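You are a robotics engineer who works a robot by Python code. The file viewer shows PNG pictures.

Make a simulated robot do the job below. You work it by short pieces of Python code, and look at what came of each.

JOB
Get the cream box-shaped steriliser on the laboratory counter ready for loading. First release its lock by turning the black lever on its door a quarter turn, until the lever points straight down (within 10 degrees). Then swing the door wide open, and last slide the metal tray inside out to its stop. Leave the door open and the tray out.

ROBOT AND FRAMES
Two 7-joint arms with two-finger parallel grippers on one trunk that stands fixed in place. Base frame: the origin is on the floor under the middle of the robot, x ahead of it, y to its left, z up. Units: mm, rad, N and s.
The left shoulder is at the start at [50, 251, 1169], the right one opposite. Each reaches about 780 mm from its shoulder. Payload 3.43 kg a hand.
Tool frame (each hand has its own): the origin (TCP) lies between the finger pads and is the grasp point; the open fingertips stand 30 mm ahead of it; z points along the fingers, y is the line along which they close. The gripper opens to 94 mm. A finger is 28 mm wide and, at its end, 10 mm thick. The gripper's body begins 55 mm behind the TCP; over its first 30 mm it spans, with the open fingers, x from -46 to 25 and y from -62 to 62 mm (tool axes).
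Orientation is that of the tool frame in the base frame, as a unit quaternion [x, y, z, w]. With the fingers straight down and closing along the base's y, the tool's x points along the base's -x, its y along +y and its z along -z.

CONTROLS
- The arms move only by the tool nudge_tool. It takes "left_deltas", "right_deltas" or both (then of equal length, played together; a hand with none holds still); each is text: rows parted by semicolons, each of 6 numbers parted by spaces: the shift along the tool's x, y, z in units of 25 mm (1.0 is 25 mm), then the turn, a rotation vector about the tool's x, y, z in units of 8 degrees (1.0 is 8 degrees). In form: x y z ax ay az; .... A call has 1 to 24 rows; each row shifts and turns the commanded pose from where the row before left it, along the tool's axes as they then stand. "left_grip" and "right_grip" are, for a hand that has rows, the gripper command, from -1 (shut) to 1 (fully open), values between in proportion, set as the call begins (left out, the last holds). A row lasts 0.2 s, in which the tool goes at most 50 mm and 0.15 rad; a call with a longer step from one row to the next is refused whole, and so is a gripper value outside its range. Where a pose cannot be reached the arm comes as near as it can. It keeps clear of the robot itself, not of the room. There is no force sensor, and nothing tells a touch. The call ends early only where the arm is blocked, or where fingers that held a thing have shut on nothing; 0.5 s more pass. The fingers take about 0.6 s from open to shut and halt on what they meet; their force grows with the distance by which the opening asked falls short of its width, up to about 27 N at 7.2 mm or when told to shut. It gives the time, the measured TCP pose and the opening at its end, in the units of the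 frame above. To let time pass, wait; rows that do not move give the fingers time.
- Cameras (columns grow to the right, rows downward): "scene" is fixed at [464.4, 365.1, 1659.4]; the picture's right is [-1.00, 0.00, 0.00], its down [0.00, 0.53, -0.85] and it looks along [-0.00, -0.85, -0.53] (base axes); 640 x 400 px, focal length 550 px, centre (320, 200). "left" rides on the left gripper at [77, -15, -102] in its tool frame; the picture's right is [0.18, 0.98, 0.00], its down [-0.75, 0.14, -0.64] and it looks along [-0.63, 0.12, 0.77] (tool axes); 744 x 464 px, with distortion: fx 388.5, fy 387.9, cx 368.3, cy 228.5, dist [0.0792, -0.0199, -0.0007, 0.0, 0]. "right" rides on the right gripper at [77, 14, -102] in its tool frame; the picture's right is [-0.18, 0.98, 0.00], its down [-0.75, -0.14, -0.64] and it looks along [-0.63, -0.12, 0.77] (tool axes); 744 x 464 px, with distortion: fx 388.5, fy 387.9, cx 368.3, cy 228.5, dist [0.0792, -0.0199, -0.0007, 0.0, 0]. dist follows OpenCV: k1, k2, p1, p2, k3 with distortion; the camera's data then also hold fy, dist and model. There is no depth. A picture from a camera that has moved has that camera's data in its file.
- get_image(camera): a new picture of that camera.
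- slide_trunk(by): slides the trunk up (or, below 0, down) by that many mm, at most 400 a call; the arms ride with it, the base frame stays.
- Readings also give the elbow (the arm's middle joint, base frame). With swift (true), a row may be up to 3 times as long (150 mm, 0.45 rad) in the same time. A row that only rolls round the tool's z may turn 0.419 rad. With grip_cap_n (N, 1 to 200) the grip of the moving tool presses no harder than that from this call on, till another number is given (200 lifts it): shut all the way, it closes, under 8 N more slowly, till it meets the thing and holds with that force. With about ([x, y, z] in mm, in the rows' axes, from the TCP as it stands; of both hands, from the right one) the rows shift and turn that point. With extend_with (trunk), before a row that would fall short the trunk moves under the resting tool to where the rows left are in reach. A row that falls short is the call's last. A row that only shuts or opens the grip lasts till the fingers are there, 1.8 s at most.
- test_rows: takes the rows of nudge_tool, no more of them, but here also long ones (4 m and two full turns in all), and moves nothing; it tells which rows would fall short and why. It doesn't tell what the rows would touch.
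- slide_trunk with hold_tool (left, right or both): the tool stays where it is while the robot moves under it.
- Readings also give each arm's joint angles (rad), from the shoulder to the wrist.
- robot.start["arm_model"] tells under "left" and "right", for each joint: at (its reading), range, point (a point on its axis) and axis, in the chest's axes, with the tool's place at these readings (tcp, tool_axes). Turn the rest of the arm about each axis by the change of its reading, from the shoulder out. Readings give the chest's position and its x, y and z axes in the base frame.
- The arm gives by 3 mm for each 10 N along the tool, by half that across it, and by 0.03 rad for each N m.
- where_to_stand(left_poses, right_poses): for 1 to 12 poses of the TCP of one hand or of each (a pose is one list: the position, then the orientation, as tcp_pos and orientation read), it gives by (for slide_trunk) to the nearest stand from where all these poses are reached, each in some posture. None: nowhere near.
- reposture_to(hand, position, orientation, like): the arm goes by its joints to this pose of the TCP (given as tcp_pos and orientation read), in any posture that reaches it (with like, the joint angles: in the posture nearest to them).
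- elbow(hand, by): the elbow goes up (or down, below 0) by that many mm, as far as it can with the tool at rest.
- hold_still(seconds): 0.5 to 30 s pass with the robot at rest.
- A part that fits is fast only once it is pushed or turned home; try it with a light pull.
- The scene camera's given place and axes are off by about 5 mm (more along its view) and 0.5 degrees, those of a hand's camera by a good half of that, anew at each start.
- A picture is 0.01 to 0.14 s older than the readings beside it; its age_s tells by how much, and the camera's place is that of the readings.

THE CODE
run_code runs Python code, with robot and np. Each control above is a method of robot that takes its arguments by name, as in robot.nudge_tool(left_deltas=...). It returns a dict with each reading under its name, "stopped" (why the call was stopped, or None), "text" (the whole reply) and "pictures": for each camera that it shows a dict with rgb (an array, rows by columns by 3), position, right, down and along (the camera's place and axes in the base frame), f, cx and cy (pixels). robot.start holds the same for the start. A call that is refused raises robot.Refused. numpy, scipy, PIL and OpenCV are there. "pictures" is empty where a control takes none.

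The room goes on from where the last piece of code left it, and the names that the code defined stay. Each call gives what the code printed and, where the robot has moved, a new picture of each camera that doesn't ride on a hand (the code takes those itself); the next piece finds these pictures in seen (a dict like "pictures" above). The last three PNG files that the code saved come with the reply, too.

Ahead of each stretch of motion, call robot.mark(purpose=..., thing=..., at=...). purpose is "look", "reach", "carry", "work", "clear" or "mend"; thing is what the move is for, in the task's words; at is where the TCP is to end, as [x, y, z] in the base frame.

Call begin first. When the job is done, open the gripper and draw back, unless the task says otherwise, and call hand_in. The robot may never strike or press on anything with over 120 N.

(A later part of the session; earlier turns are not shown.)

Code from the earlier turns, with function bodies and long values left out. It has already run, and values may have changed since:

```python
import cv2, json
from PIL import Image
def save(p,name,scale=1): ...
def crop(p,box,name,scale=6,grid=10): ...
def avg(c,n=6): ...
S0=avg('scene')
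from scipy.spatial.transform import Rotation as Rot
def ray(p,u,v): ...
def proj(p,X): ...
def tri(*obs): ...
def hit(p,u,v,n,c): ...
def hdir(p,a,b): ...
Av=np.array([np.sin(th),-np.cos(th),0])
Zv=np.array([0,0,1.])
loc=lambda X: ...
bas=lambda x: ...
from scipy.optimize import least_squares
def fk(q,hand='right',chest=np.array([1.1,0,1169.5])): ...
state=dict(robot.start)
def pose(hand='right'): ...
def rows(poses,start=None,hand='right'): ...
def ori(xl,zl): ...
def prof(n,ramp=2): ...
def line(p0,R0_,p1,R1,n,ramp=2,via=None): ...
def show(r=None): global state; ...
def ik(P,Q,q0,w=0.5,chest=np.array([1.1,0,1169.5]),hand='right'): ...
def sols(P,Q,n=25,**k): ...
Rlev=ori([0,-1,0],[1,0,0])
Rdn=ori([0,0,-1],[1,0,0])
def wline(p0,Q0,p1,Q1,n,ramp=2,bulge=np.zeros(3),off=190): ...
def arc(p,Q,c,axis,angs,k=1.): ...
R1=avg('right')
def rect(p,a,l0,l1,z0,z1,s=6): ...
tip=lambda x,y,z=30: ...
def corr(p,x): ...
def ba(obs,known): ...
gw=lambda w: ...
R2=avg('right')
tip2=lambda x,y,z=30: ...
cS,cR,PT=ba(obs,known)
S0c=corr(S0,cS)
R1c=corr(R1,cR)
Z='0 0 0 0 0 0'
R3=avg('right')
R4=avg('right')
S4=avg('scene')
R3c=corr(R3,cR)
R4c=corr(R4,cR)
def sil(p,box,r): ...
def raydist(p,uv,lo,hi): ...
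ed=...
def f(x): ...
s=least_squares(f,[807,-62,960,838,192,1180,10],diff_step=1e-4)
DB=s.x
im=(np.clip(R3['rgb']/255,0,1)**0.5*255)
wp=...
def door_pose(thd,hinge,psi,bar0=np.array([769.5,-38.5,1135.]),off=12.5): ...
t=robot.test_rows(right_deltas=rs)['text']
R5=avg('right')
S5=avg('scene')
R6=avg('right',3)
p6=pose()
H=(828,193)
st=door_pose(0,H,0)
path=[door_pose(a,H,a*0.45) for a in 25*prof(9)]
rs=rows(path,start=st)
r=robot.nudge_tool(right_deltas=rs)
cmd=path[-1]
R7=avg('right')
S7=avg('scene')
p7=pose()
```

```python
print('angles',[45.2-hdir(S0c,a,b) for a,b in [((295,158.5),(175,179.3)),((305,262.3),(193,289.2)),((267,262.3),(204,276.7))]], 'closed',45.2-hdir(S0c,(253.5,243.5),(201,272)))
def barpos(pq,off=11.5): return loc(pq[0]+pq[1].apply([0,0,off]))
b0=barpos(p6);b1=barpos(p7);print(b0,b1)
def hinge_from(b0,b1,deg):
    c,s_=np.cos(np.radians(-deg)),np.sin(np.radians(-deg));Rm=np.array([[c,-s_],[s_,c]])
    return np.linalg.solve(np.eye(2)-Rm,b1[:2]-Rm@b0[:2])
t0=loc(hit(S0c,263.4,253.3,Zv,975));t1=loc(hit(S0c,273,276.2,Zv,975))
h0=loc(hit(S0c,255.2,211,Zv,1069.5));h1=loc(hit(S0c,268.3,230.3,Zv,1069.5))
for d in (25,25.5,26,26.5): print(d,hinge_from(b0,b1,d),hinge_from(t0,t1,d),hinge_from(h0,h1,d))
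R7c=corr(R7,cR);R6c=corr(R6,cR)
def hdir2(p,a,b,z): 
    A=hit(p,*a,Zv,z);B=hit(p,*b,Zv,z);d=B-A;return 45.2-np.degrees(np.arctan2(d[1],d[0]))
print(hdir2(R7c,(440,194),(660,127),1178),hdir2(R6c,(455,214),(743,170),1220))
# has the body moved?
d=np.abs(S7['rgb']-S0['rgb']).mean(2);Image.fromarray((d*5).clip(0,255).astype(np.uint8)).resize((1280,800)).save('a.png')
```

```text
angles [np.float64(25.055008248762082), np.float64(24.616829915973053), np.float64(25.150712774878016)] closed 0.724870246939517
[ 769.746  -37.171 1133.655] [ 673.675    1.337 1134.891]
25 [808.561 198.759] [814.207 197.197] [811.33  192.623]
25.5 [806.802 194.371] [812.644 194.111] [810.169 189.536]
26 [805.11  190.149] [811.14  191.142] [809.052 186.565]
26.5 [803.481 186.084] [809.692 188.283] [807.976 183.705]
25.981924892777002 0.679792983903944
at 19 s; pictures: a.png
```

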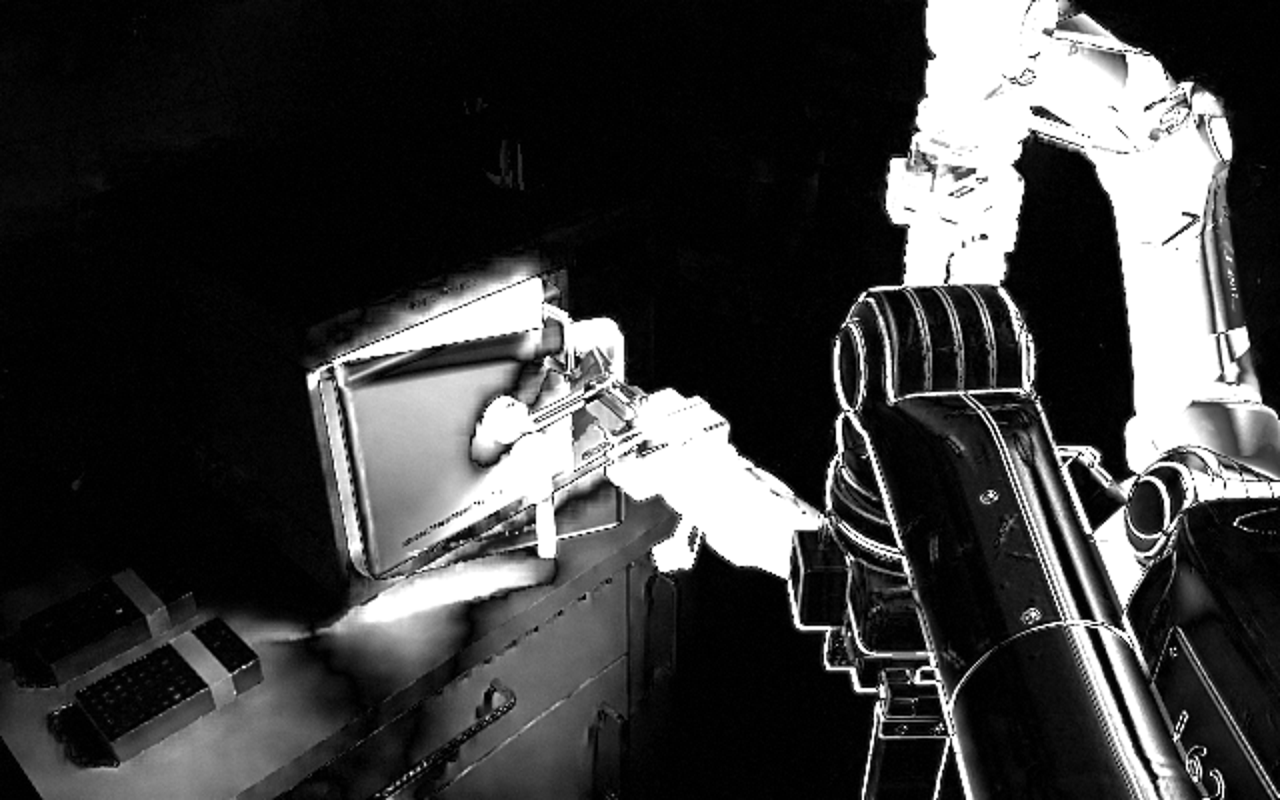

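```python
H=(809,195)
def segd(p,a,b):
    t=np.clip((p-a)@(b-a)/((b-a)@(b-a)),0,1);return np.linalg.norm(p-a-t*(b-a))
lt=np.array(state['left_tcp_pos'])
lpts=[lt+np.array([dx,dy,dz]) for dx in (-14,14) for dy in (-60,60) for dz in (-30,0,30)]+[lt+np.array([dx,dy,55]) for dx in (-25,46) for dy in (-62,62)]
for pm in (12,18,25,32):
    angs=list(range(30,121,10))
    pp=[door_pose(a,H,min(pm,a*0.45)) for a in angs]
    print(pm,robot.test_rows(right_deltas=rows(pp,start=cmd))['text'])
    q=np.array(state['right_joint angles'])
    for a,(P,Q) in zip(angs,pp):
        q,e=ik(P,Q,q);pts=fk(q)[2]
        print('  ',a,q.round(2),round(e,1),pts[3].round(),pts[5].round(),round(min(min(segd(l,pts[1],pts[3]),segd(l,pts[3],pts[5])) for l in lpts)))
```

```text
12 every row is in reach
   30 [ 0.45  0.54 -0.21  2.14 -0.76 -1.6   0.81] 0.0 [ 180. -400.  946.] [ 365. -285. 1135.] 221
   40 [ 0.5   0.46 -0.32  2.14 -0.86 -1.68  0.78] 0.0 [ 196. -377.  941.] [ 364. -244. 1135.] 183
   50 [ 0.56  0.36 -0.43  2.1  -0.96 -1.74  0.77] 0.0 [ 215. -349.  941.] [ 371. -203. 1135.] 149
   60 [ 0.62  0.27 -0.52  2.02 -1.05 -1.77  0.78] 0.0 [ 234. -321.  945.] [ 385. -164. 1135.] 121
   70 [ 0.69  0.17 -0.58  1.89 -1.1  -1.79  0.81] 0.0 [ 252. -292.  953.] [ 405. -128. 1135.] 107
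   80 [ 0.76  0.08 -0.62  1.72 -1.12 -1.78  0.87] 0.0 [ 269. -265.  966.] [ 431.  -97. 1135.] 113
   90 [ 0.85  0.   -0.63  1.52 -1.13 -1.76  0.95] 0.0 [ 284. -239.  984.] [ 463.  -70. 1135.] 132
   100 [ 0.94 -0.08 -0.63  1.29 -1.12 -1.71  1.05] 0.0 [ 300. -216. 1008.] [ 498.  -49. 1135.] 147
   110 [ 1.06 -0.16 -0.61  1.   -1.11 -1.64  1.18] 0.0 [ 314. -193. 1042.] [ 537.  -34. 1135.] 150
   120 [ 1.25 -0.26 -0.58  0.57 -1.08 -1.53  1.37] 0.0 [ 327. -164. 1096.] [ 577.  -27. 1135.] 126
18 right hand would fall short: row 10 (row 10: the arm would meet the robot's body; short by 17.0 mm and 0.0 rad; no clear posture reaches the last pose from here; it does with the tool turned by [0.332, 0.175, 0.367] rad about the base axes; with extend_with the robot looks for a place from which the rows are in reach)
   30 [ 0.46  0.53 -0.22  2.12 -0.78 -1.62  0.81] 0.0 [ 184. -397.  946.] [ 369. -282. 1135.] 219
   40 [ 0.55  0.42 -0.35  2.07 -0.96 -1.74  0.78] 0.0 [ 210. -365.  944.] [ 383. -233. 1135.] 176
   50 [ 0.6   0.33 -0.45  2.02 -1.06 -1.8   0.78] 0.0 [ 228. -338.  945.] [ 390. -193. 1135.] 143
   60 [ 0.67  0.23 -0.53  1.93 -1.13 -1.83  0.79] 0.0 [ 245. -309.  950.] [ 403. -154. 1135.] 120
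   70 [ 0.73  0.14 -0.59  1.79 -1.17 -1.85  0.83] 0.0 [ 262. -281.  960.] [ 423. -118. 1135.] 113
   80 [ 0.81  0.05 -0.62  1.62 -1.19 -1.84  0.9 ] 0.0 [ 277. -253.  975.] [ 450.  -86. 1135.] 125
   90 [ 0.89 -0.04 -0.63  1.41 -1.19 -1.82  0.99] 0.0 [ 292. -227.  995.] [ 481.  -59. 1135.] 141
   100 [ 0.99 -0.13 -0.61  1.15 -1.17 -1.77  1.1 ] 0.0 [ 306. -201. 1023.] [ 517.  -38. 1135.] 149
   110 [ 1.14 -0.22 -0.58  0.81 -1.15 -1.69  1.26] 0.0 [ 320. -175. 1065.] [ 555.  -23. 1135.] 141
   120 [ 1.46 -0.35 -0.95  0.14 -0.66 -1.55  1.59] 6.2 [ 325. -133. 1152.] [ 589.  -19. 1135.] 76
25 right hand would fall short: row 10 (row 10: the arm is stretched; short by 41.0 mm and 0.0 rad; no clear posture reaches the last pose from here; it does with the tool turned by [0.0, 0.0, 0.524] rad about the base axes; with extend_with the robot looks for a place from which the rows are in reach)
   30 [ 0.46  0.53 -0.22  2.12 -0.78 -1.62  0.81] 0.0 [ 184. -397.  946.] [ 369. -282. 1135.] 219
   40 [ 0.55  0.42 -0.35  2.07 -0.96 -1.74  0.78] 0.0 [ 210. -365.  944.] [ 383. -233. 1135.] 176
   50 [ 0.64  0.3  -0.47  1.96 -1.12 -1.84  0.78] 0.0 [ 236. -330.  949.] [ 404. -186. 1135.] 142
   60 [ 0.71  0.19 -0.54  1.82 -1.21 -1.9   0.81] 0.0 [ 257. -298.  959.] [ 426. -144. 1135.] 125
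   70 [ 0.78  0.1  -0.59  1.68 -1.25 -1.91  0.86] 0.0 [ 272. -269.  970.] [ 446. -108. 1135.] 125
   80 [ 0.86  0.   -0.61  1.49 -1.26 -1.91  0.93] 0.0 [ 287. -240.  987.] [ 472.  -76. 1135.] 138
   90 [ 0.95 -0.09 -0.61  1.26 -1.25 -1.88  1.04] 0.0 [ 301. -212. 1011.] [ 504.  -49. 1135.] 149
   100 [ 1.07 -0.19 -0.59  0.96 -1.22 -1.84  1.18] 0.0 [ 314. -184. 1045.] [ 539.  -28. 1135.] 147
   110 [ 1.29 -0.31 -0.53  0.47 -1.17 -1.74  1.41] 0.0 [ 325. -150. 1108.] [ 578.  -14. 1135.] 112
   120 [ 1.45 -0.37 -0.67  0.14 -0.95 -1.62  1.57] 27.1 [ 324. -133. 1153.] [ 589.  -18. 1137.] 75
32 right hand would fall short: row 9, 10 (row 9: the arm would meet the robot's body; short by 30.0 mm and 0.0 rad; no clear posture reaches the last pose from here; with extend_with the robot looks for a place from which the rows are in reach)
   30 [ 0.46  0.53 -0.22  2.12 -0.78 -1.62  0.81] 0.0 [ 184. -397.  946.] [ 369. -282. 1135.] 219
   40 [ 0.55  0.42 -0.35  2.07 -0.96 -1.74  0.78] 0.0 [ 210. -365.  944.] [ 383. -233. 1135.] 176
   50 [ 0.64  0.3  -0.47  1.96 -1.12 -1.84  0.78] 0.0 [ 236. -330.  949.] [ 404. -186. 1135.] 142
   60 [ 0.73  0.18 -0.54  1.79 -1.23 -1.92  0.81] 0.0 [ 260. -295.  961.] [ 433. -141. 1135.] 128
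   70 [ 0.83  0.06 -0.59  1.56 -1.31 -1.98  0.88] 0.0 [ 282. -259.  981.] [ 468. -101. 1135.] 140
   80 [ 0.91 -0.04 -0.6   1.35 -1.31 -1.98  0.97] 0.0 [ 296. -228. 1001.] [ 496.  -69. 1135.] 149
   90 [ 1.02 -0.14 -0.59  1.09 -1.29 -1.95  1.1 ] 0.0 [ 309. -198. 1029.] [ 527.  -42. 1135.] 152
   100 [ 1.17 -0.26 -0.54  0.72 -1.25 -1.9   1.28] 0.0 [ 321. -166. 1075.] [ 563.  -21. 1135.] 135
   110 [ 1.47 -0.36 -1.01  0.14 -0.59 -1.79  1.59] 13.9 [ 323. -130. 1152.] [ 586.  -12. 1136.] 74
   120 [ 1.47 -0.35 -1.01  0.14 -0.6  -1.72  1.59] 47.9 [ 325. -133. 1154.] [ 589.  -19. 1138.] 75
at 19 s; pictures: scene
```

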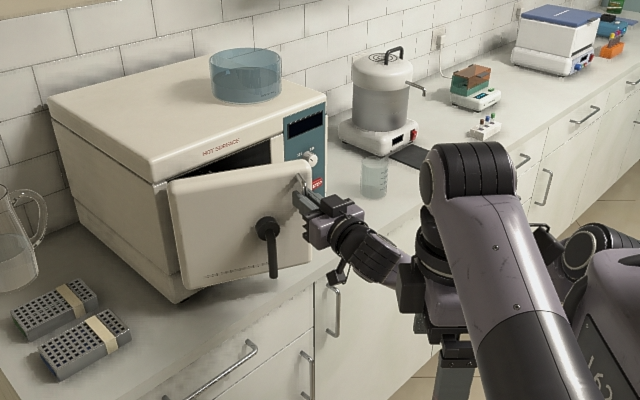

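```python
psi=lambda a: float(np.interp(a,[25,45,60,75,120],[11.25,19,23,25,25]))
path=[door_pose(a,H,psi(a)) for a in 25.4+(75-25.4)*prof(12)]
rs=rows(path,start=cmd);print(rows.mx,loc(path[-1][0]))
t=robot.test_rows(right_deltas=rs)['text'];assert 'every row' in t
robot.mark(purpose='work',thing='steriliser door',at=path[-1][0].round().tolist())
r=robot.nudge_tool(right_deltas=rs);show(r)
cmd=path[-1]
R8=avg('right');S8=avg('scene');p8=pose();L8=avg('left')
save(R8,'a.png',2);crop(S8,(130,120,400,400),'b.png',5);save(L8,'c.png',1.5)
```

```text
[np.float64(20.729686682028447), np.float64(0.03354522822333118)] [ 561.904  178.003 1135.   ]
time_s: 21.4
left_tcp_pos: [341.6, -19.0, 1244.0]
left_orientation: [-0.001, 1.0, 0.0, 0.001]
left_width: 93.9
left_joint angles: [2.133, 0.052, -1.335, 1.375, -1.04, 1.901, -1.658]
left_elbow: [297.2, 247.3, 1332.7]
right_tcp_pos: [525.9, -271.2, 1133.9]
right_orientation: [0.41, 0.577, -0.402, 0.582]
right_width: 11.0
right_joint angles: [0.74, -0.096, -0.433, 1.578, -1.429, -1.745, 0.869]
right_elbow: [262.2, -211.1, 963.4]
right joints allow a turn about the tool's z of: [2.094, -3.84]
trunk travel left (down, up): [-385.0, 47.0]
chest position: [0.5, -0.3, 1169.4]
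chest axes: [[1.0, 0.0, -0.0005], [0.0, 1.0, 0.0003], [0.0005, -0.0003, 1.0]]
local tcp [ 564.26   178.132 1133.9  ] axes x,y,z [[0.005, 0.012, -1.0], [0.426, 0.905, 0.013], [0.905, -0.426, -0.001]]
at 21 s; pictures: scene, a.png, b.png, c.png
```

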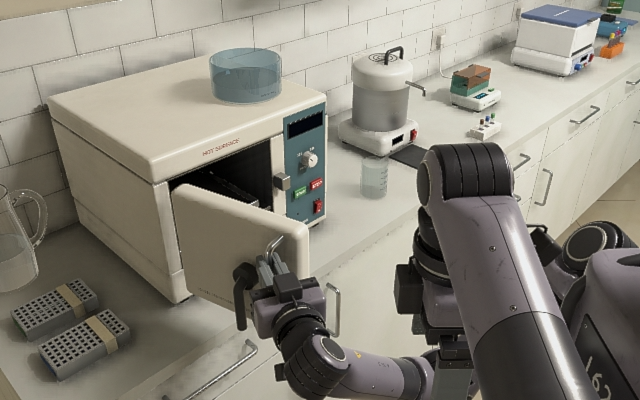

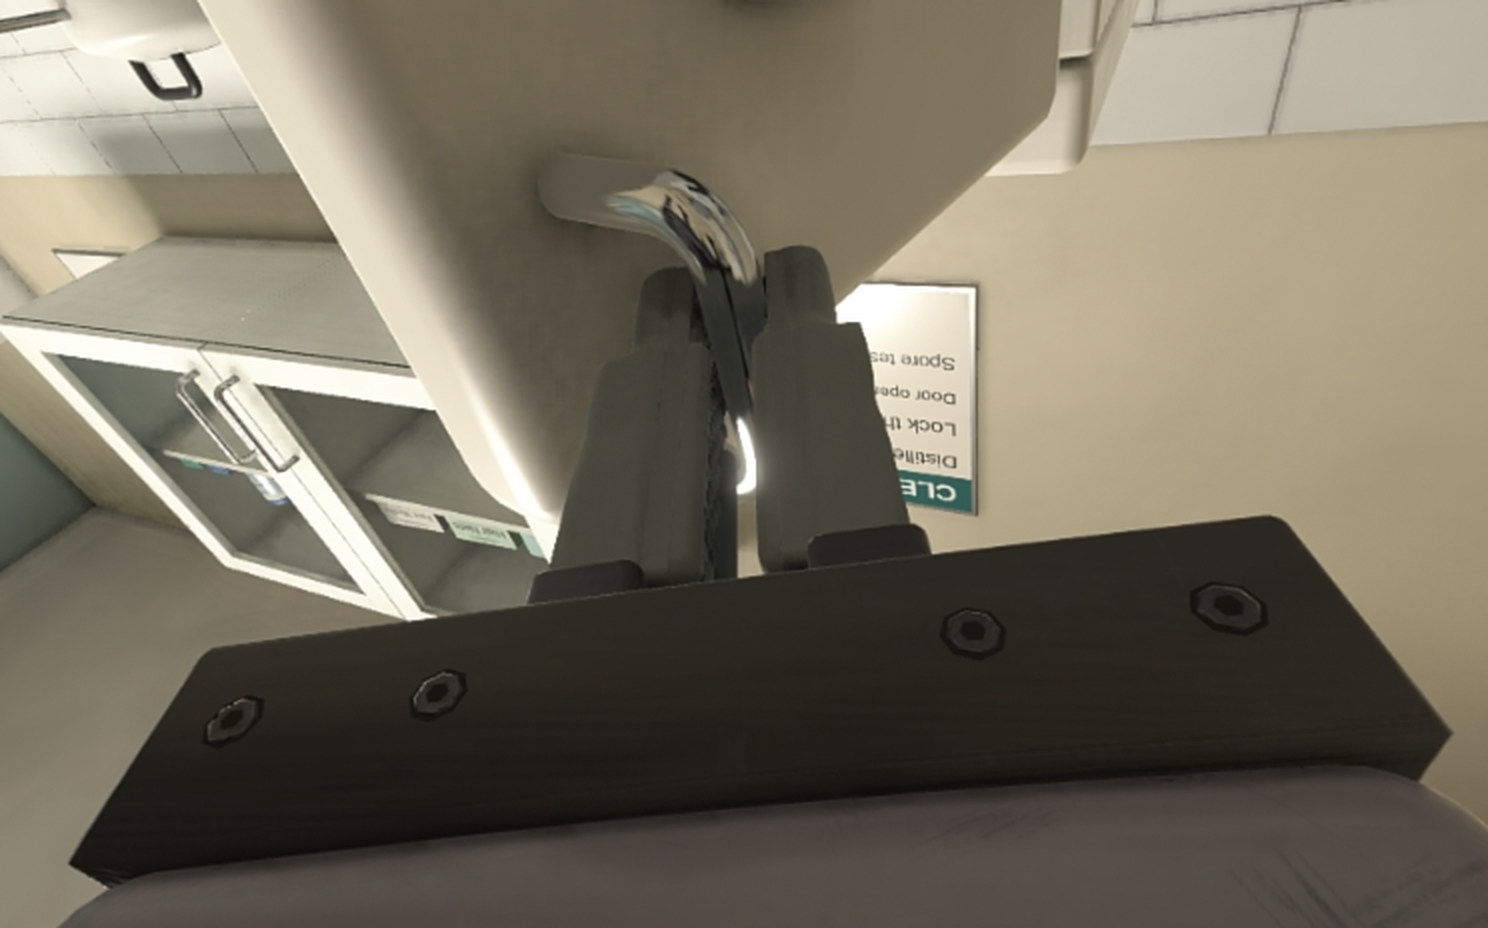

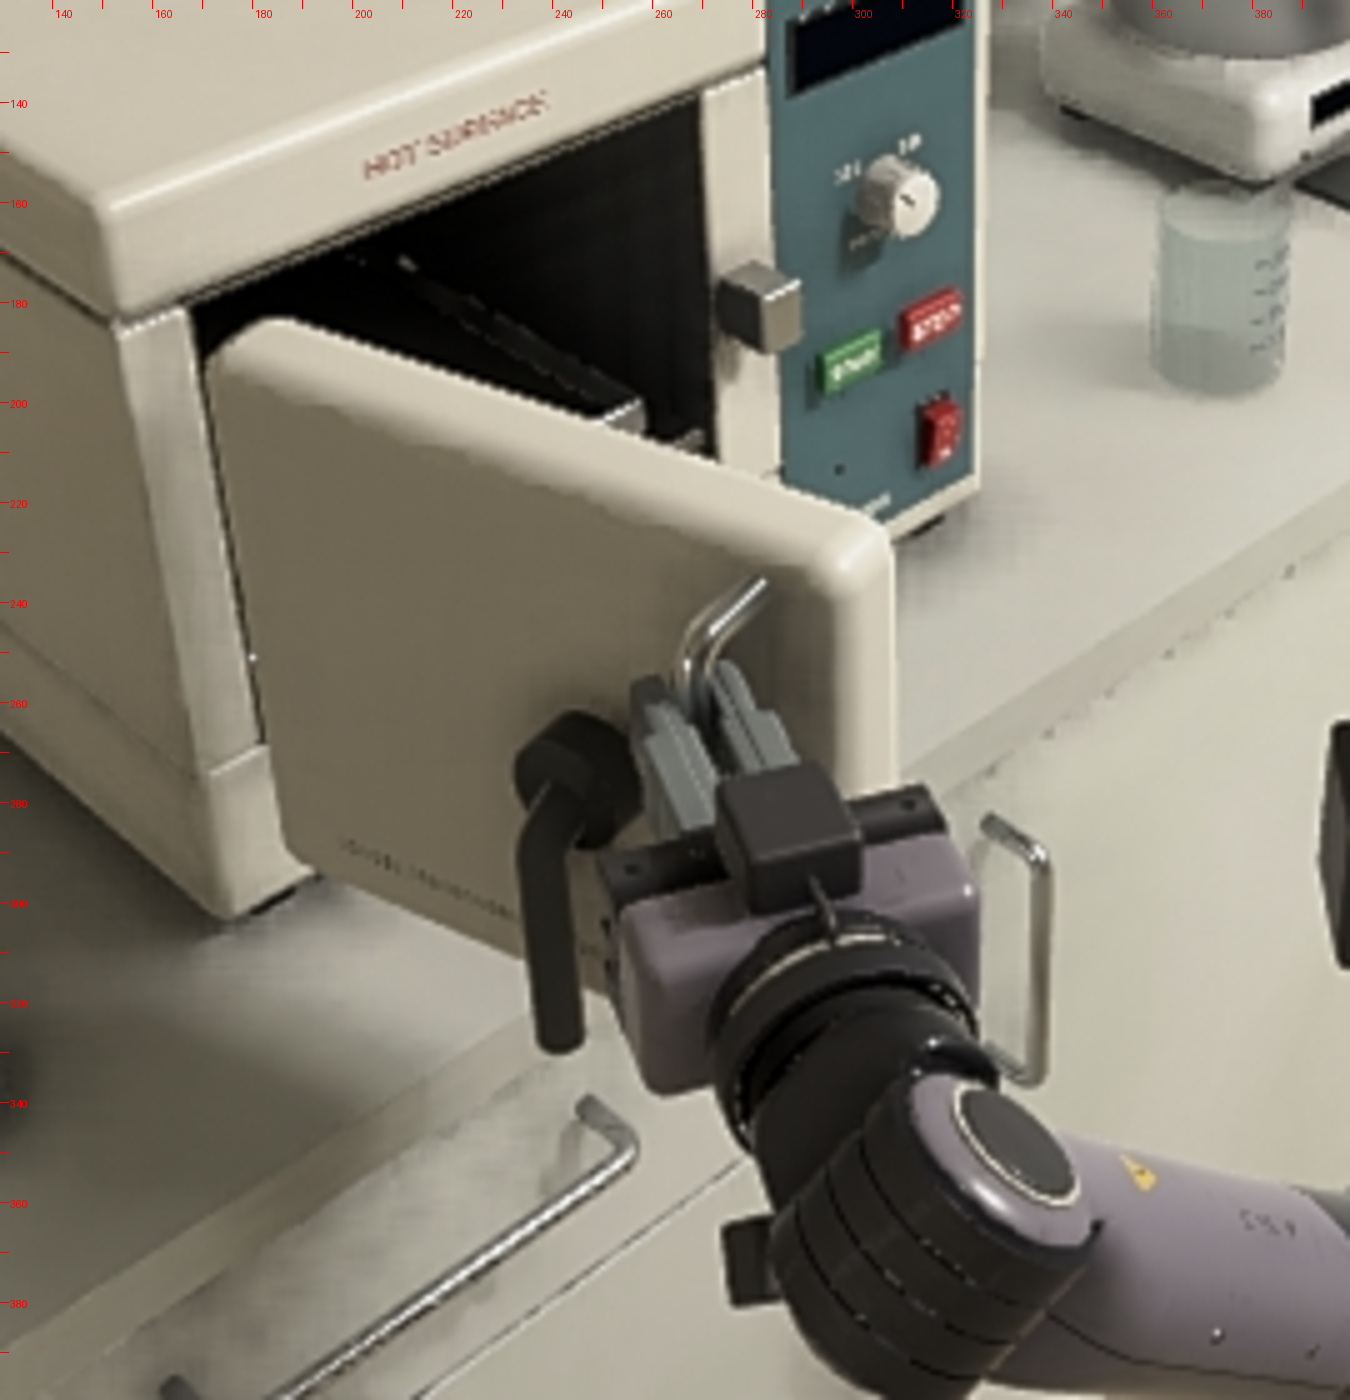

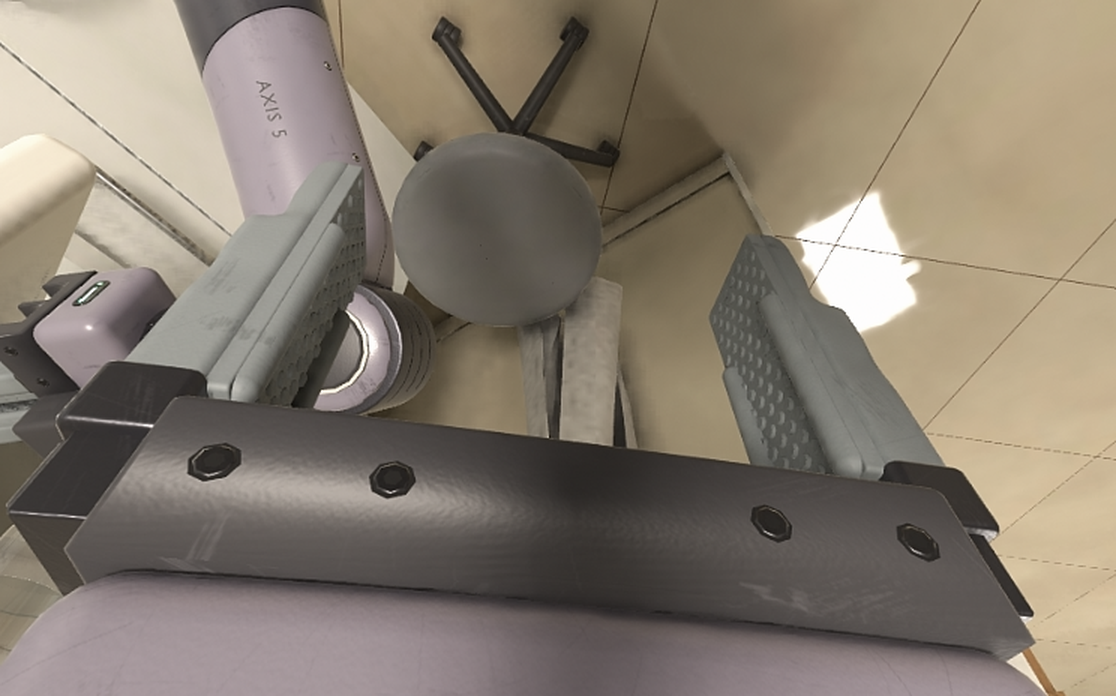

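```python
H=(809.5,194)
def upd(r): state.update({k:v for k,v in r.items() if k!='pictures'})
robot.mark(purpose='work',thing='steriliser door',at=door_pose(101,H,25)[0].round().tolist())
cur=75
for tgt,n in ((92,5),(96.5,2),(101,2)):
    path=[door_pose(a,H,25) for a in cur+(tgt-cur)*prof(n,1)]
    rs=rows(path,start=cmd)
    t=robot.test_rows(right_deltas=rs)['text'];assert 'every row' in t,t
    r=robot.nudge_tool(right_deltas=rs,grip_cap_n=10);upd(r);cmd=path[-1];cur=tgt
    dev=loc(pose()[0]-cmd[0]);print(tgt,dev,r['right_width'],r['stopped'])
    if np.linalg.norm(dev)>4.5 or abs(r['right_width']-11)>2 or r['stopped']: break
show(r)
R9=avg('right');S9=avg('scene');p9=pose()
save(R9,'a.png',2);crop(S9,(130,120,400,400),'b.png',5)
```

```text
92 [ 1.037 -1.019 -0.5  ] 11.2 None
96.5 [ 0.219 -1.539 -1.4  ] 11.2 None
101 [ 0.271 -0.669  0.3  ] 11.2 None
time_s: 24.2
left_tcp_pos: [341.7, -18.7, 1244.9]
left_orientation: [-0.001, 1.0, 0.0, 0.001]
left_width: 93.9
left_joint angles: [2.133, 0.052, -1.335, 1.375, -1.04, 1.901, -1.658]
left_elbow: [297.2, 247.3, 1332.7]
right_tcp_pos: [608.9, -206.9, 1135.3]
right_orientation: [0.406, 0.575, -0.407, 0.583]
right_width: 11.2
right_joint angles: [1.042, -0.276, -0.403, 0.916, -1.415, -1.735, 1.18]
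right_elbow: [302.8, -163.9, 1042.9]
right joints allow a turn about the tool's z of: [1.396, -4.189]
trunk travel left (down, up): [-385.0, 47.0]
chest position: [-0.6, -0.3, 1169.2]
chest axes: [[1.0, 0.0, 0.0003], [0.0, 1.0, -0.0001], [-0.0003, 0.0001, 1.0]]
local tcp [ 577.846  282.242 1135.3  ] axes x,y,z [[0.011, 0.001, -1.0], [0.428, 0.904, 0.005], [0.904, -0.428, 0.01]]
at 24 s; pictures: scene, a.png, b.png
```

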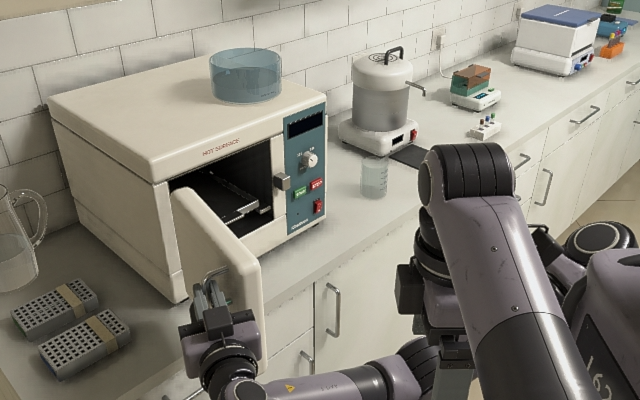

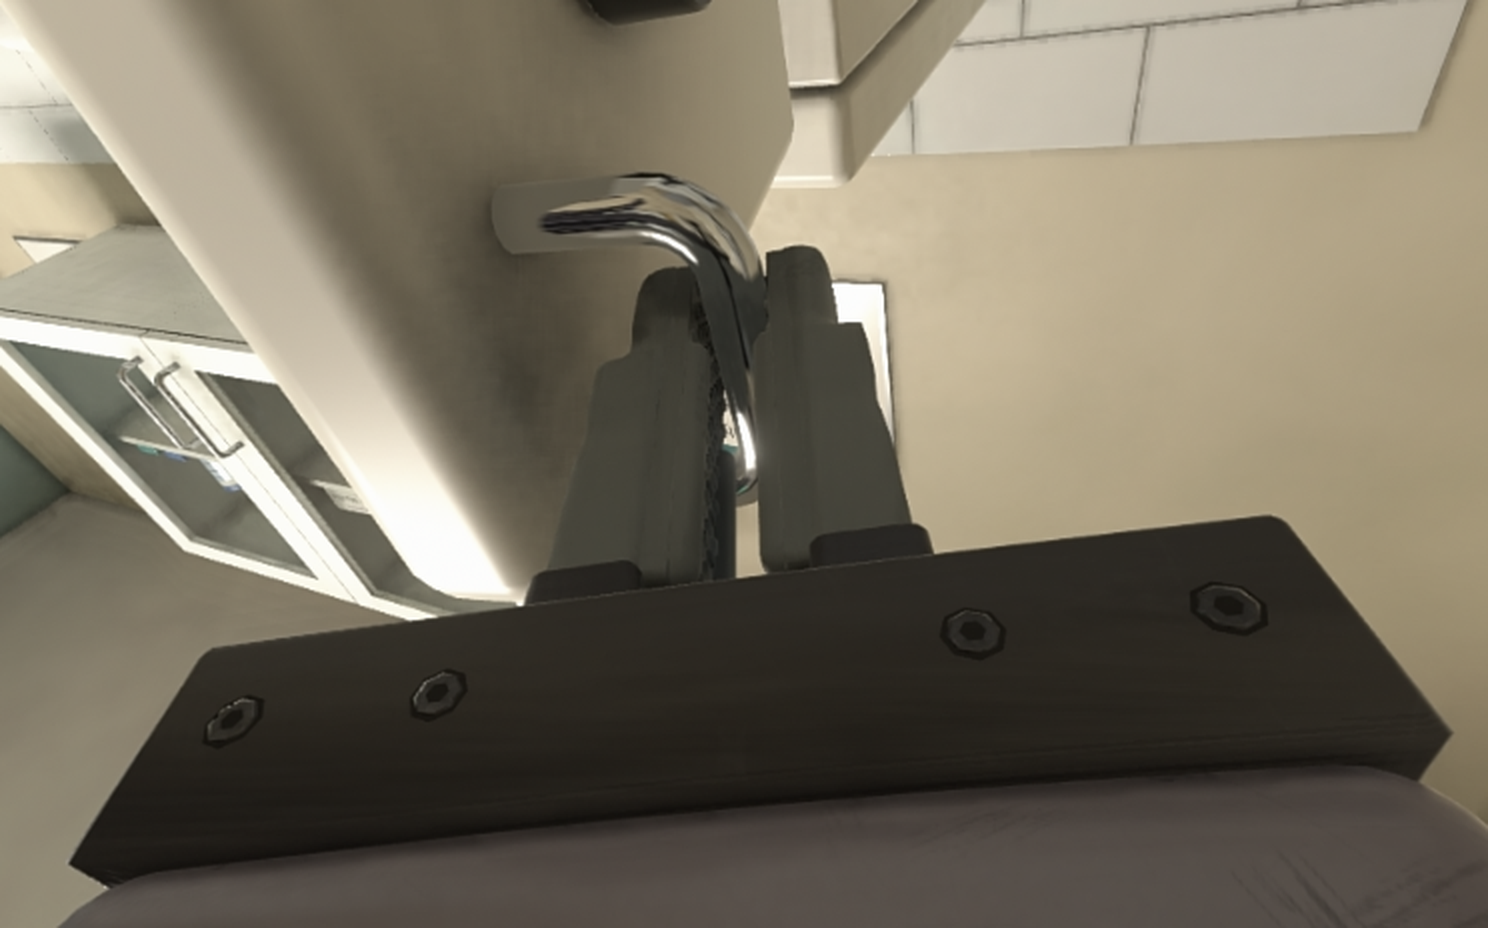

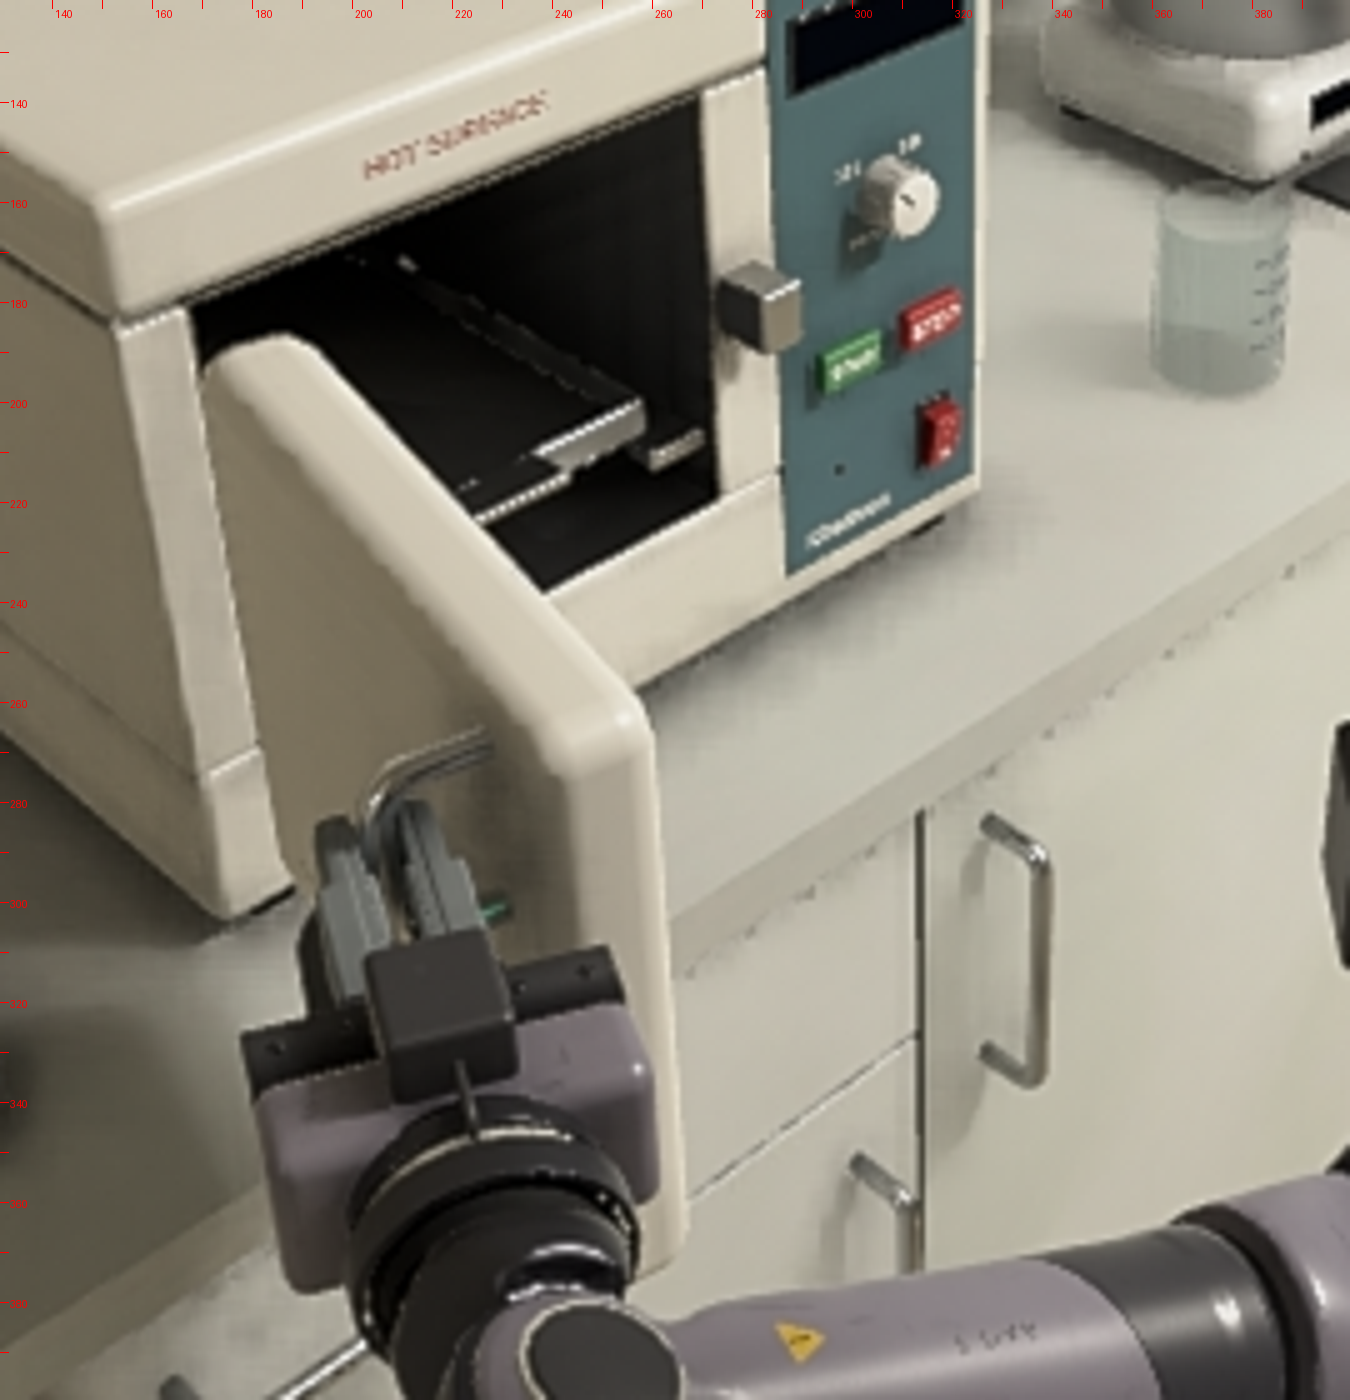

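```python
def gam(p,g=0.5): return dict(rgb=np.clip(np.asarray(p['rgb'],float)/255,0,1)**g*255)
S9=avg('scene',12)
crop(gam(S9),(190,160,290,250),'a.png',12)
crop(gam(R1),(370,0,520,50),'b.png',8)
crop(gam(R2),(390,0,560,80),'c.png',8)
print('door angle',45.2-hdir(S0c,(256,258),(193,189)))
for k,uv in {'chamber br':(273,218.5),'chamber tr':(269.5,137.5),'chamber tl':(167,181),'chamber bl':(181,268.5)}.items(): print(k,loc(hit(S0c,*uv,Av,851)))
for a in (850,855,860,870,880,890):
    print(a,'tab corner',loc(hit(S0c,243.3,214.7,Av,a)),'tray corner',loc(hit(S0c,257.5,199.3,Av,a)),'rail',loc(hit(S0c,270,205.5,Av,a)),'R3',loc(hit(R3c,425,65,Av,a)),loc(hit(R3c,501,50,Av,a)),'R1',loc(hit(R1c,412.5,18,Av,a)))
```

```text
door angle 102.2304428841631
chamber br [851.    -69.772 975.309]
chamber tr [ 851.     -71.884 1172.594]
chamber tl [ 851.    169.05 1170.26]
chamber bl [851.    170.694 973.415]
850 tab corner [ 850.      10.876 1024.182] tray corner [ 850.     -29.278 1044.051] rail [ 850.     -62.408 1013.378] R3 [ 850.     -69.266 1040.409] [ 850.     -68.993 1005.601] R1 [ 850.     -68.835 1033.909]
855 tab corner [ 855.       7.19  1020.118] tray corner [ 855.     -33.222 1040.116] rail [ 855.     -66.565 1009.245] R3 [ 855.     -67.604 1040.015] [ 855.     -67.324 1004.308] R1 [ 855.     -67.708 1033.614]
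860 tab corner [ 860.       3.504 1016.055] tray corner [ 860.     -37.166 1036.18 ] rail [ 860.     -70.721 1005.113] R3 [ 860.     -65.942 1039.62 ] [ 860.     -65.654 1003.015] R1 [ 860.     -66.58  1033.319]
870 tab corner [ 870.      -3.869 1007.928] tray corner [ 870.     -45.054 1028.309] rail [870.    -79.035 996.847] R3 [ 870.     -62.618 1038.832] [ 870.     -62.316 1000.428] R1 [ 870.     -64.325 1032.728]
880 tab corner [880.    -11.241 999.802] tray corner [ 880.     -52.942 1020.437] rail [880.    -87.348 988.582] R3 [ 880.     -59.293 1038.043] [880.    -58.977 997.842] R1 [ 880.     -62.07  1032.138]
890 tab corner [890.    -18.613 991.675] tray corner [ 890.     -60.83  1012.566] rail [890.    -95.662 980.317] R3 [ 890.     -55.969 1037.254] [890.    -55.639 995.255] R1 [ 890.     -59.814 1031.548]
at 24 s; pictures: a.png, b.png, c.png
```

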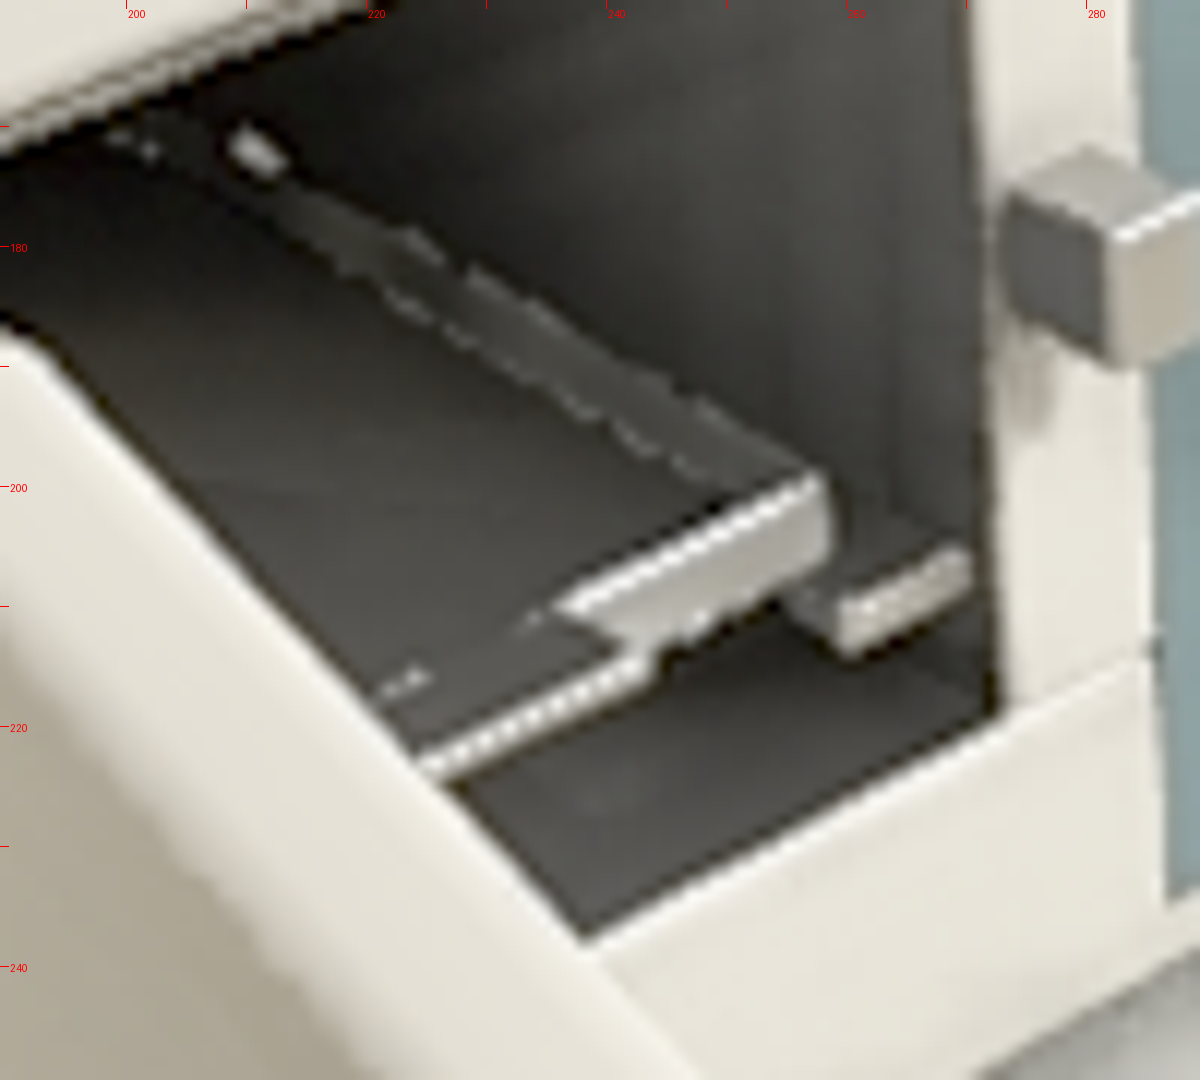

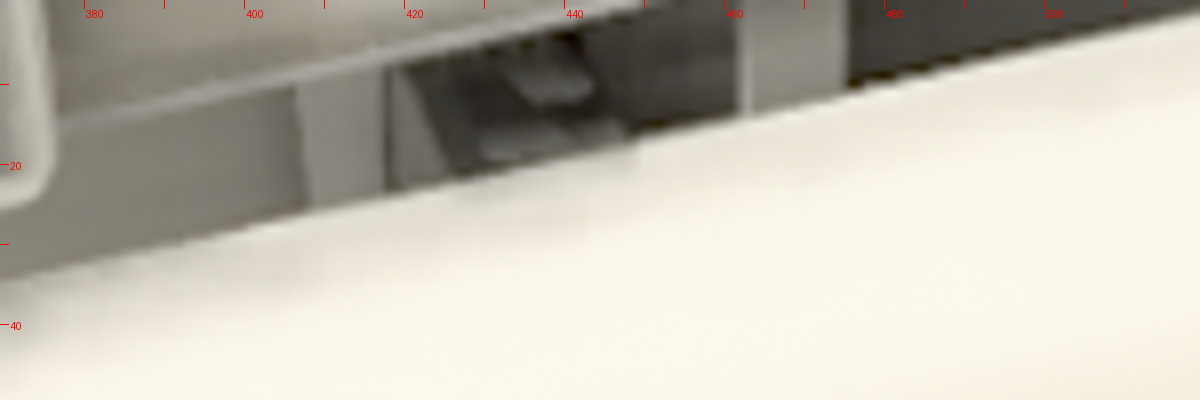

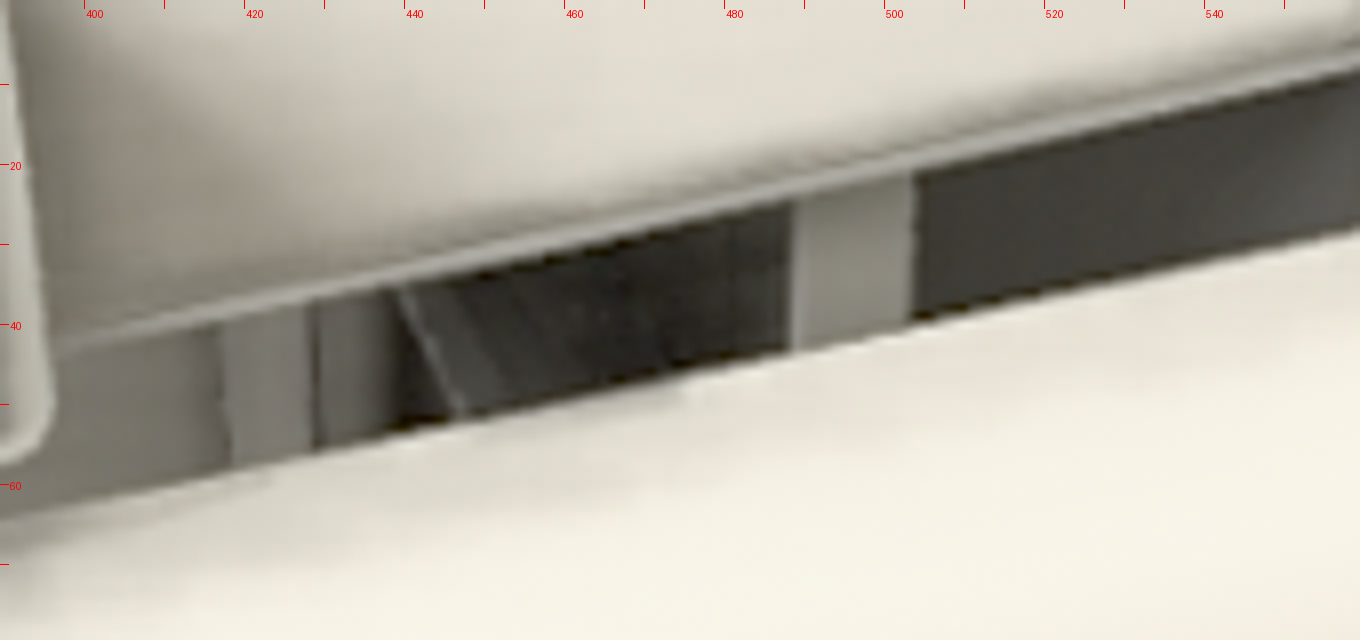

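```python
from scipy.interpolate import PchipInterpolator
c0=loc(cmd[0]);print(c0)
key=np.array([
[0,*c0,25,0],
[1,570.3,286.3,1135,25,0],
[2,554,293.9,1135,25,0],
[3,530,298,1132,23,0],
[4,508,284,1124,20,0],
[5,497,252,1112,17,1],
[6,495,212,1098,14,4],
[7,501,172,1084,11,9],
[9,545,102,1058,6,24],
[11,608,64,1037,2,40],
[13,670,51,1026,0,56],
[15,725,50,1022,0,72],
[17,772,50,1022,0,86],
[18,785,50,1022,0,89],
[19,790,50,1022,0,90]])
fI=PchipInterpolator(key[:,0],key[:,1:])
path=[]
for i in range(1,20):
    v=fI(i);path.append((bas(v[:3]),Rot.from_rotvec([0,0,-np.radians(v[3])])*Rdn*Rot.from_rotvec([0,0,-np.radians(v[4])])))
rs=rows(path,start=cmd);print(rows.mx,(path[-1][1].inv()*Rlev).magnitude())
print(robot.test_rows(right_deltas=rs)['text'])
print(robot.test_rows(right_deltas=rows(path+[(bas([a,50,1022]),Rlev) for a in (842,740,660,600,560)],start=cmd))['text'])
def doordist(X,deg=101.5):
    x=loc(X);h=np.array([*H,0]);x=h+Rot.from_rotvec([0,0,np.radians(deg)]).apply(x-h)
    lo,hi=DB[:3],DB[3:6];q=np.abs(x-(lo+hi)/2)-(hi-lo)/2
    return (np.linalg.norm(np.maximum(q,0),axis=1)+np.minimum(q.max(1),0)).min()
hp=np.array([[x,y,z] for x in(-14,14) for y,z in((-24,30),(24,30),(-30,10),(30,10),(-32,-20),(32,-20),(-40,-45),(40,-45))]+[[x,y,z] for x in(-46,25) for y in(-62,-30,0,30,62) for z in(-55,-85,-120)]+[[x,y,z] for x in(60,105) for y in(-10,40) for z in(-85,-130)])
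q=np.array(state['right_joint angles'])
for P,Q in path:
    q,e=ik(P,Q,q);pts=fk(q)[2]
    print(loc(P).round(),q.round(2),round(e,1),'left',round(min(min(segd(l,pts[1],pts[3]),segd(l,pts[3],pts[5])) for l in lpts)),'door',round(doordist(P+Q.apply(hp))))
```

```text
[ 577.575  282.911 1135.   ]
[np.float64(44.26212408286033), np.float64(0.14506522820522494)] 1.2412670766236363e-16
every row is in reach
every row is in reach
[ 570.  286. 1135.] [ 1.04 -0.29 -0.41  0.92 -1.42 -1.75  1.17] 0.0 left 144 door 9
[ 554.  294. 1135.] [ 1.04 -0.33 -0.42  0.9  -1.43 -1.77  1.18] 0.0 left 140 door 14
[ 530.  298. 1132.] [ 0.99 -0.35 -0.46  0.98 -1.45 -1.79  1.14] 0.0 left 143 door 16
[ 508.  284. 1124.] [ 0.86 -0.32 -0.52  1.19 -1.46 -1.79  1.05] 0.0 left 150 door 23
[ 497.  252. 1112.] [ 0.72 -0.25 -0.57  1.45 -1.46 -1.77  0.94] 0.0 left 142 door 25
[ 495.  212. 1098.] [ 0.58 -0.15 -0.6   1.69 -1.44 -1.73  0.82] 0.0 left 135 door 17
[ 501.  172. 1084.] [ 0.46 -0.04 -0.6   1.89 -1.38 -1.69  0.7 ] 0.0 left 133 door 21
[ 519.  134. 1071.] [ 0.36  0.09 -0.55  2.04 -1.28 -1.64  0.58] 0.0 left 151 door 48
[ 545.  102. 1058.] [ 0.28  0.23 -0.48  2.12 -1.15 -1.58  0.49] 0.0 left 180 door 54
[ 575.   79. 1046.] [ 0.23  0.35 -0.4   2.14 -1.02 -1.5   0.42] 0.0 left 212 door 55
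[ 608.   64. 1037.] [ 0.21  0.47 -0.34  2.11 -0.9  -1.43  0.35] 0.0 left 243 door 65
[ 640.   55. 1030.] [ 0.21  0.56 -0.3   2.05 -0.81 -1.36  0.29] 0.0 left 270 door 70
[ 670.   51. 1026.] [ 0.24  0.62 -0.3   1.96 -0.74 -1.3   0.21] 0.0 left 293 door 71
[ 698.   50. 1023.] [ 0.3   0.67 -0.32  1.86 -0.7  -1.25  0.12] 0.0 left 313 door 71
[ 725.   50. 1022.] [ 0.36  0.71 -0.35  1.77 -0.67 -1.2   0.03] 0.0 left 328 door 71
[ 751.   50. 1022.] [ 0.43  0.73 -0.38  1.67 -0.64 -1.15 -0.07] 0.0 left 328 door 73
[ 772.   50. 1022.] [ 0.49  0.75 -0.41  1.58 -0.62 -1.1  -0.14] 0.0 left 328 door 74
[ 785.   50. 1022.] [ 0.52  0.75 -0.43  1.52 -0.62 -1.07 -0.18] 0.0 left 328 door 75
[ 790.   50. 1022.] [ 0.54  0.75 -0.44  1.5  -0.61 -1.06 -0.19] 0.0 left 328 door 75
at 24 s; pictures: scene
```

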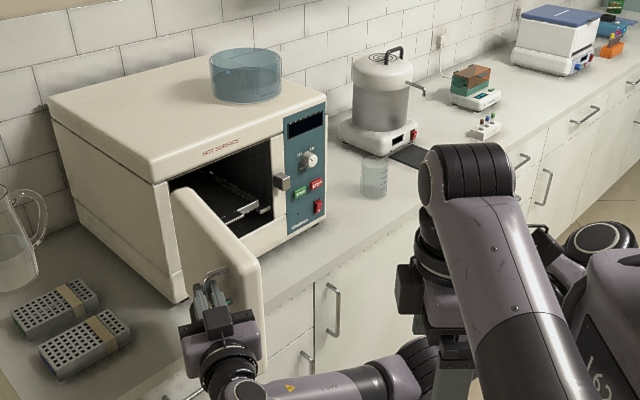

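```python
key[4:8,1]=[504,489,486,494];key[4,2]=288
fI=PchipInterpolator(key[:,0],key[:,1:])
path=[]
for i in range(1,20):
    v=fI(i);path.append((bas(v[:3]),Rot.from_rotvec([0,0,-np.radians(v[3])])*Rdn*Rot.from_rotvec([0,0,-np.radians(v[4])])))
rs=rows(path,start=cmd);print(rows.mx)
t=robot.test_rows(right_deltas=rs)['text'];assert 'every row' in t and rows.mx[0]<50,t
robot.mark(purpose='clear',thing='handle of the steriliser door',at=cmd[0].round().tolist())
r=robot.nudge_tool(right_deltas=Z,right_grip=gw(26),grip_cap_n=200);upd(r);print(r['right_width'])
assert r['right_width']>22
robot.mark(purpose='reach',thing='metal tray',at=bas([840,50,1022]).round().tolist())
r=robot.nudge_tool(right_deltas=rs);show(r);cmd=path[-1]
R10=avg('right');S10=avg('scene');p10=pose()
save(gam(R10,0.7),'a.png',2);crop(S10,(130,120,400,400),'b.png',5)
```

```text
[np.float64(45.820047583502735), np.float64(0.14506522820522494)]
26.4
time_s: 29.3
left_tcp_pos: [341.9, -18.9, 1244.9]
left_orientation: [-0.001, 1.0, 0.0, 0.001]
left_width: 93.9
left_joint angles: [2.131, 0.054, -1.335, 1.377, -1.04, 1.899, -1.658]
left_elbow: [297.7, 247.0, 1333.0]
right_tcp_pos: [595.4, -520.7, 1022.4]
right_orientation: [-0.274, 0.655, -0.651, 0.269]
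right_width: 26.4
right_joint angles: [0.538, 0.745, -0.433, 1.494, -0.611, -1.054, -0.204]
right_elbow: [182.1, -445.7, 986.5]
right joints allow a turn about the tool's z of: [4.712, -3.316]
trunk travel left (down, up): [-385.0, 47.0]
chest position: [-0.6, 0.7, 1170.5]
chest axes: [[1.0, 0.0, 0.0001], [0.0, 1.0, 0.0001], [-0.0001, -0.0001, 1.0]]
local tcp [ 789.381   50.066 1022.4  ] axes x,y,z [[-0.001, -1.0, 0.004], [-0.008, -0.004, -1.0], [1.0, -0.001, -0.008]]
at 29 s; pictures: scene, a.png, b.png
```

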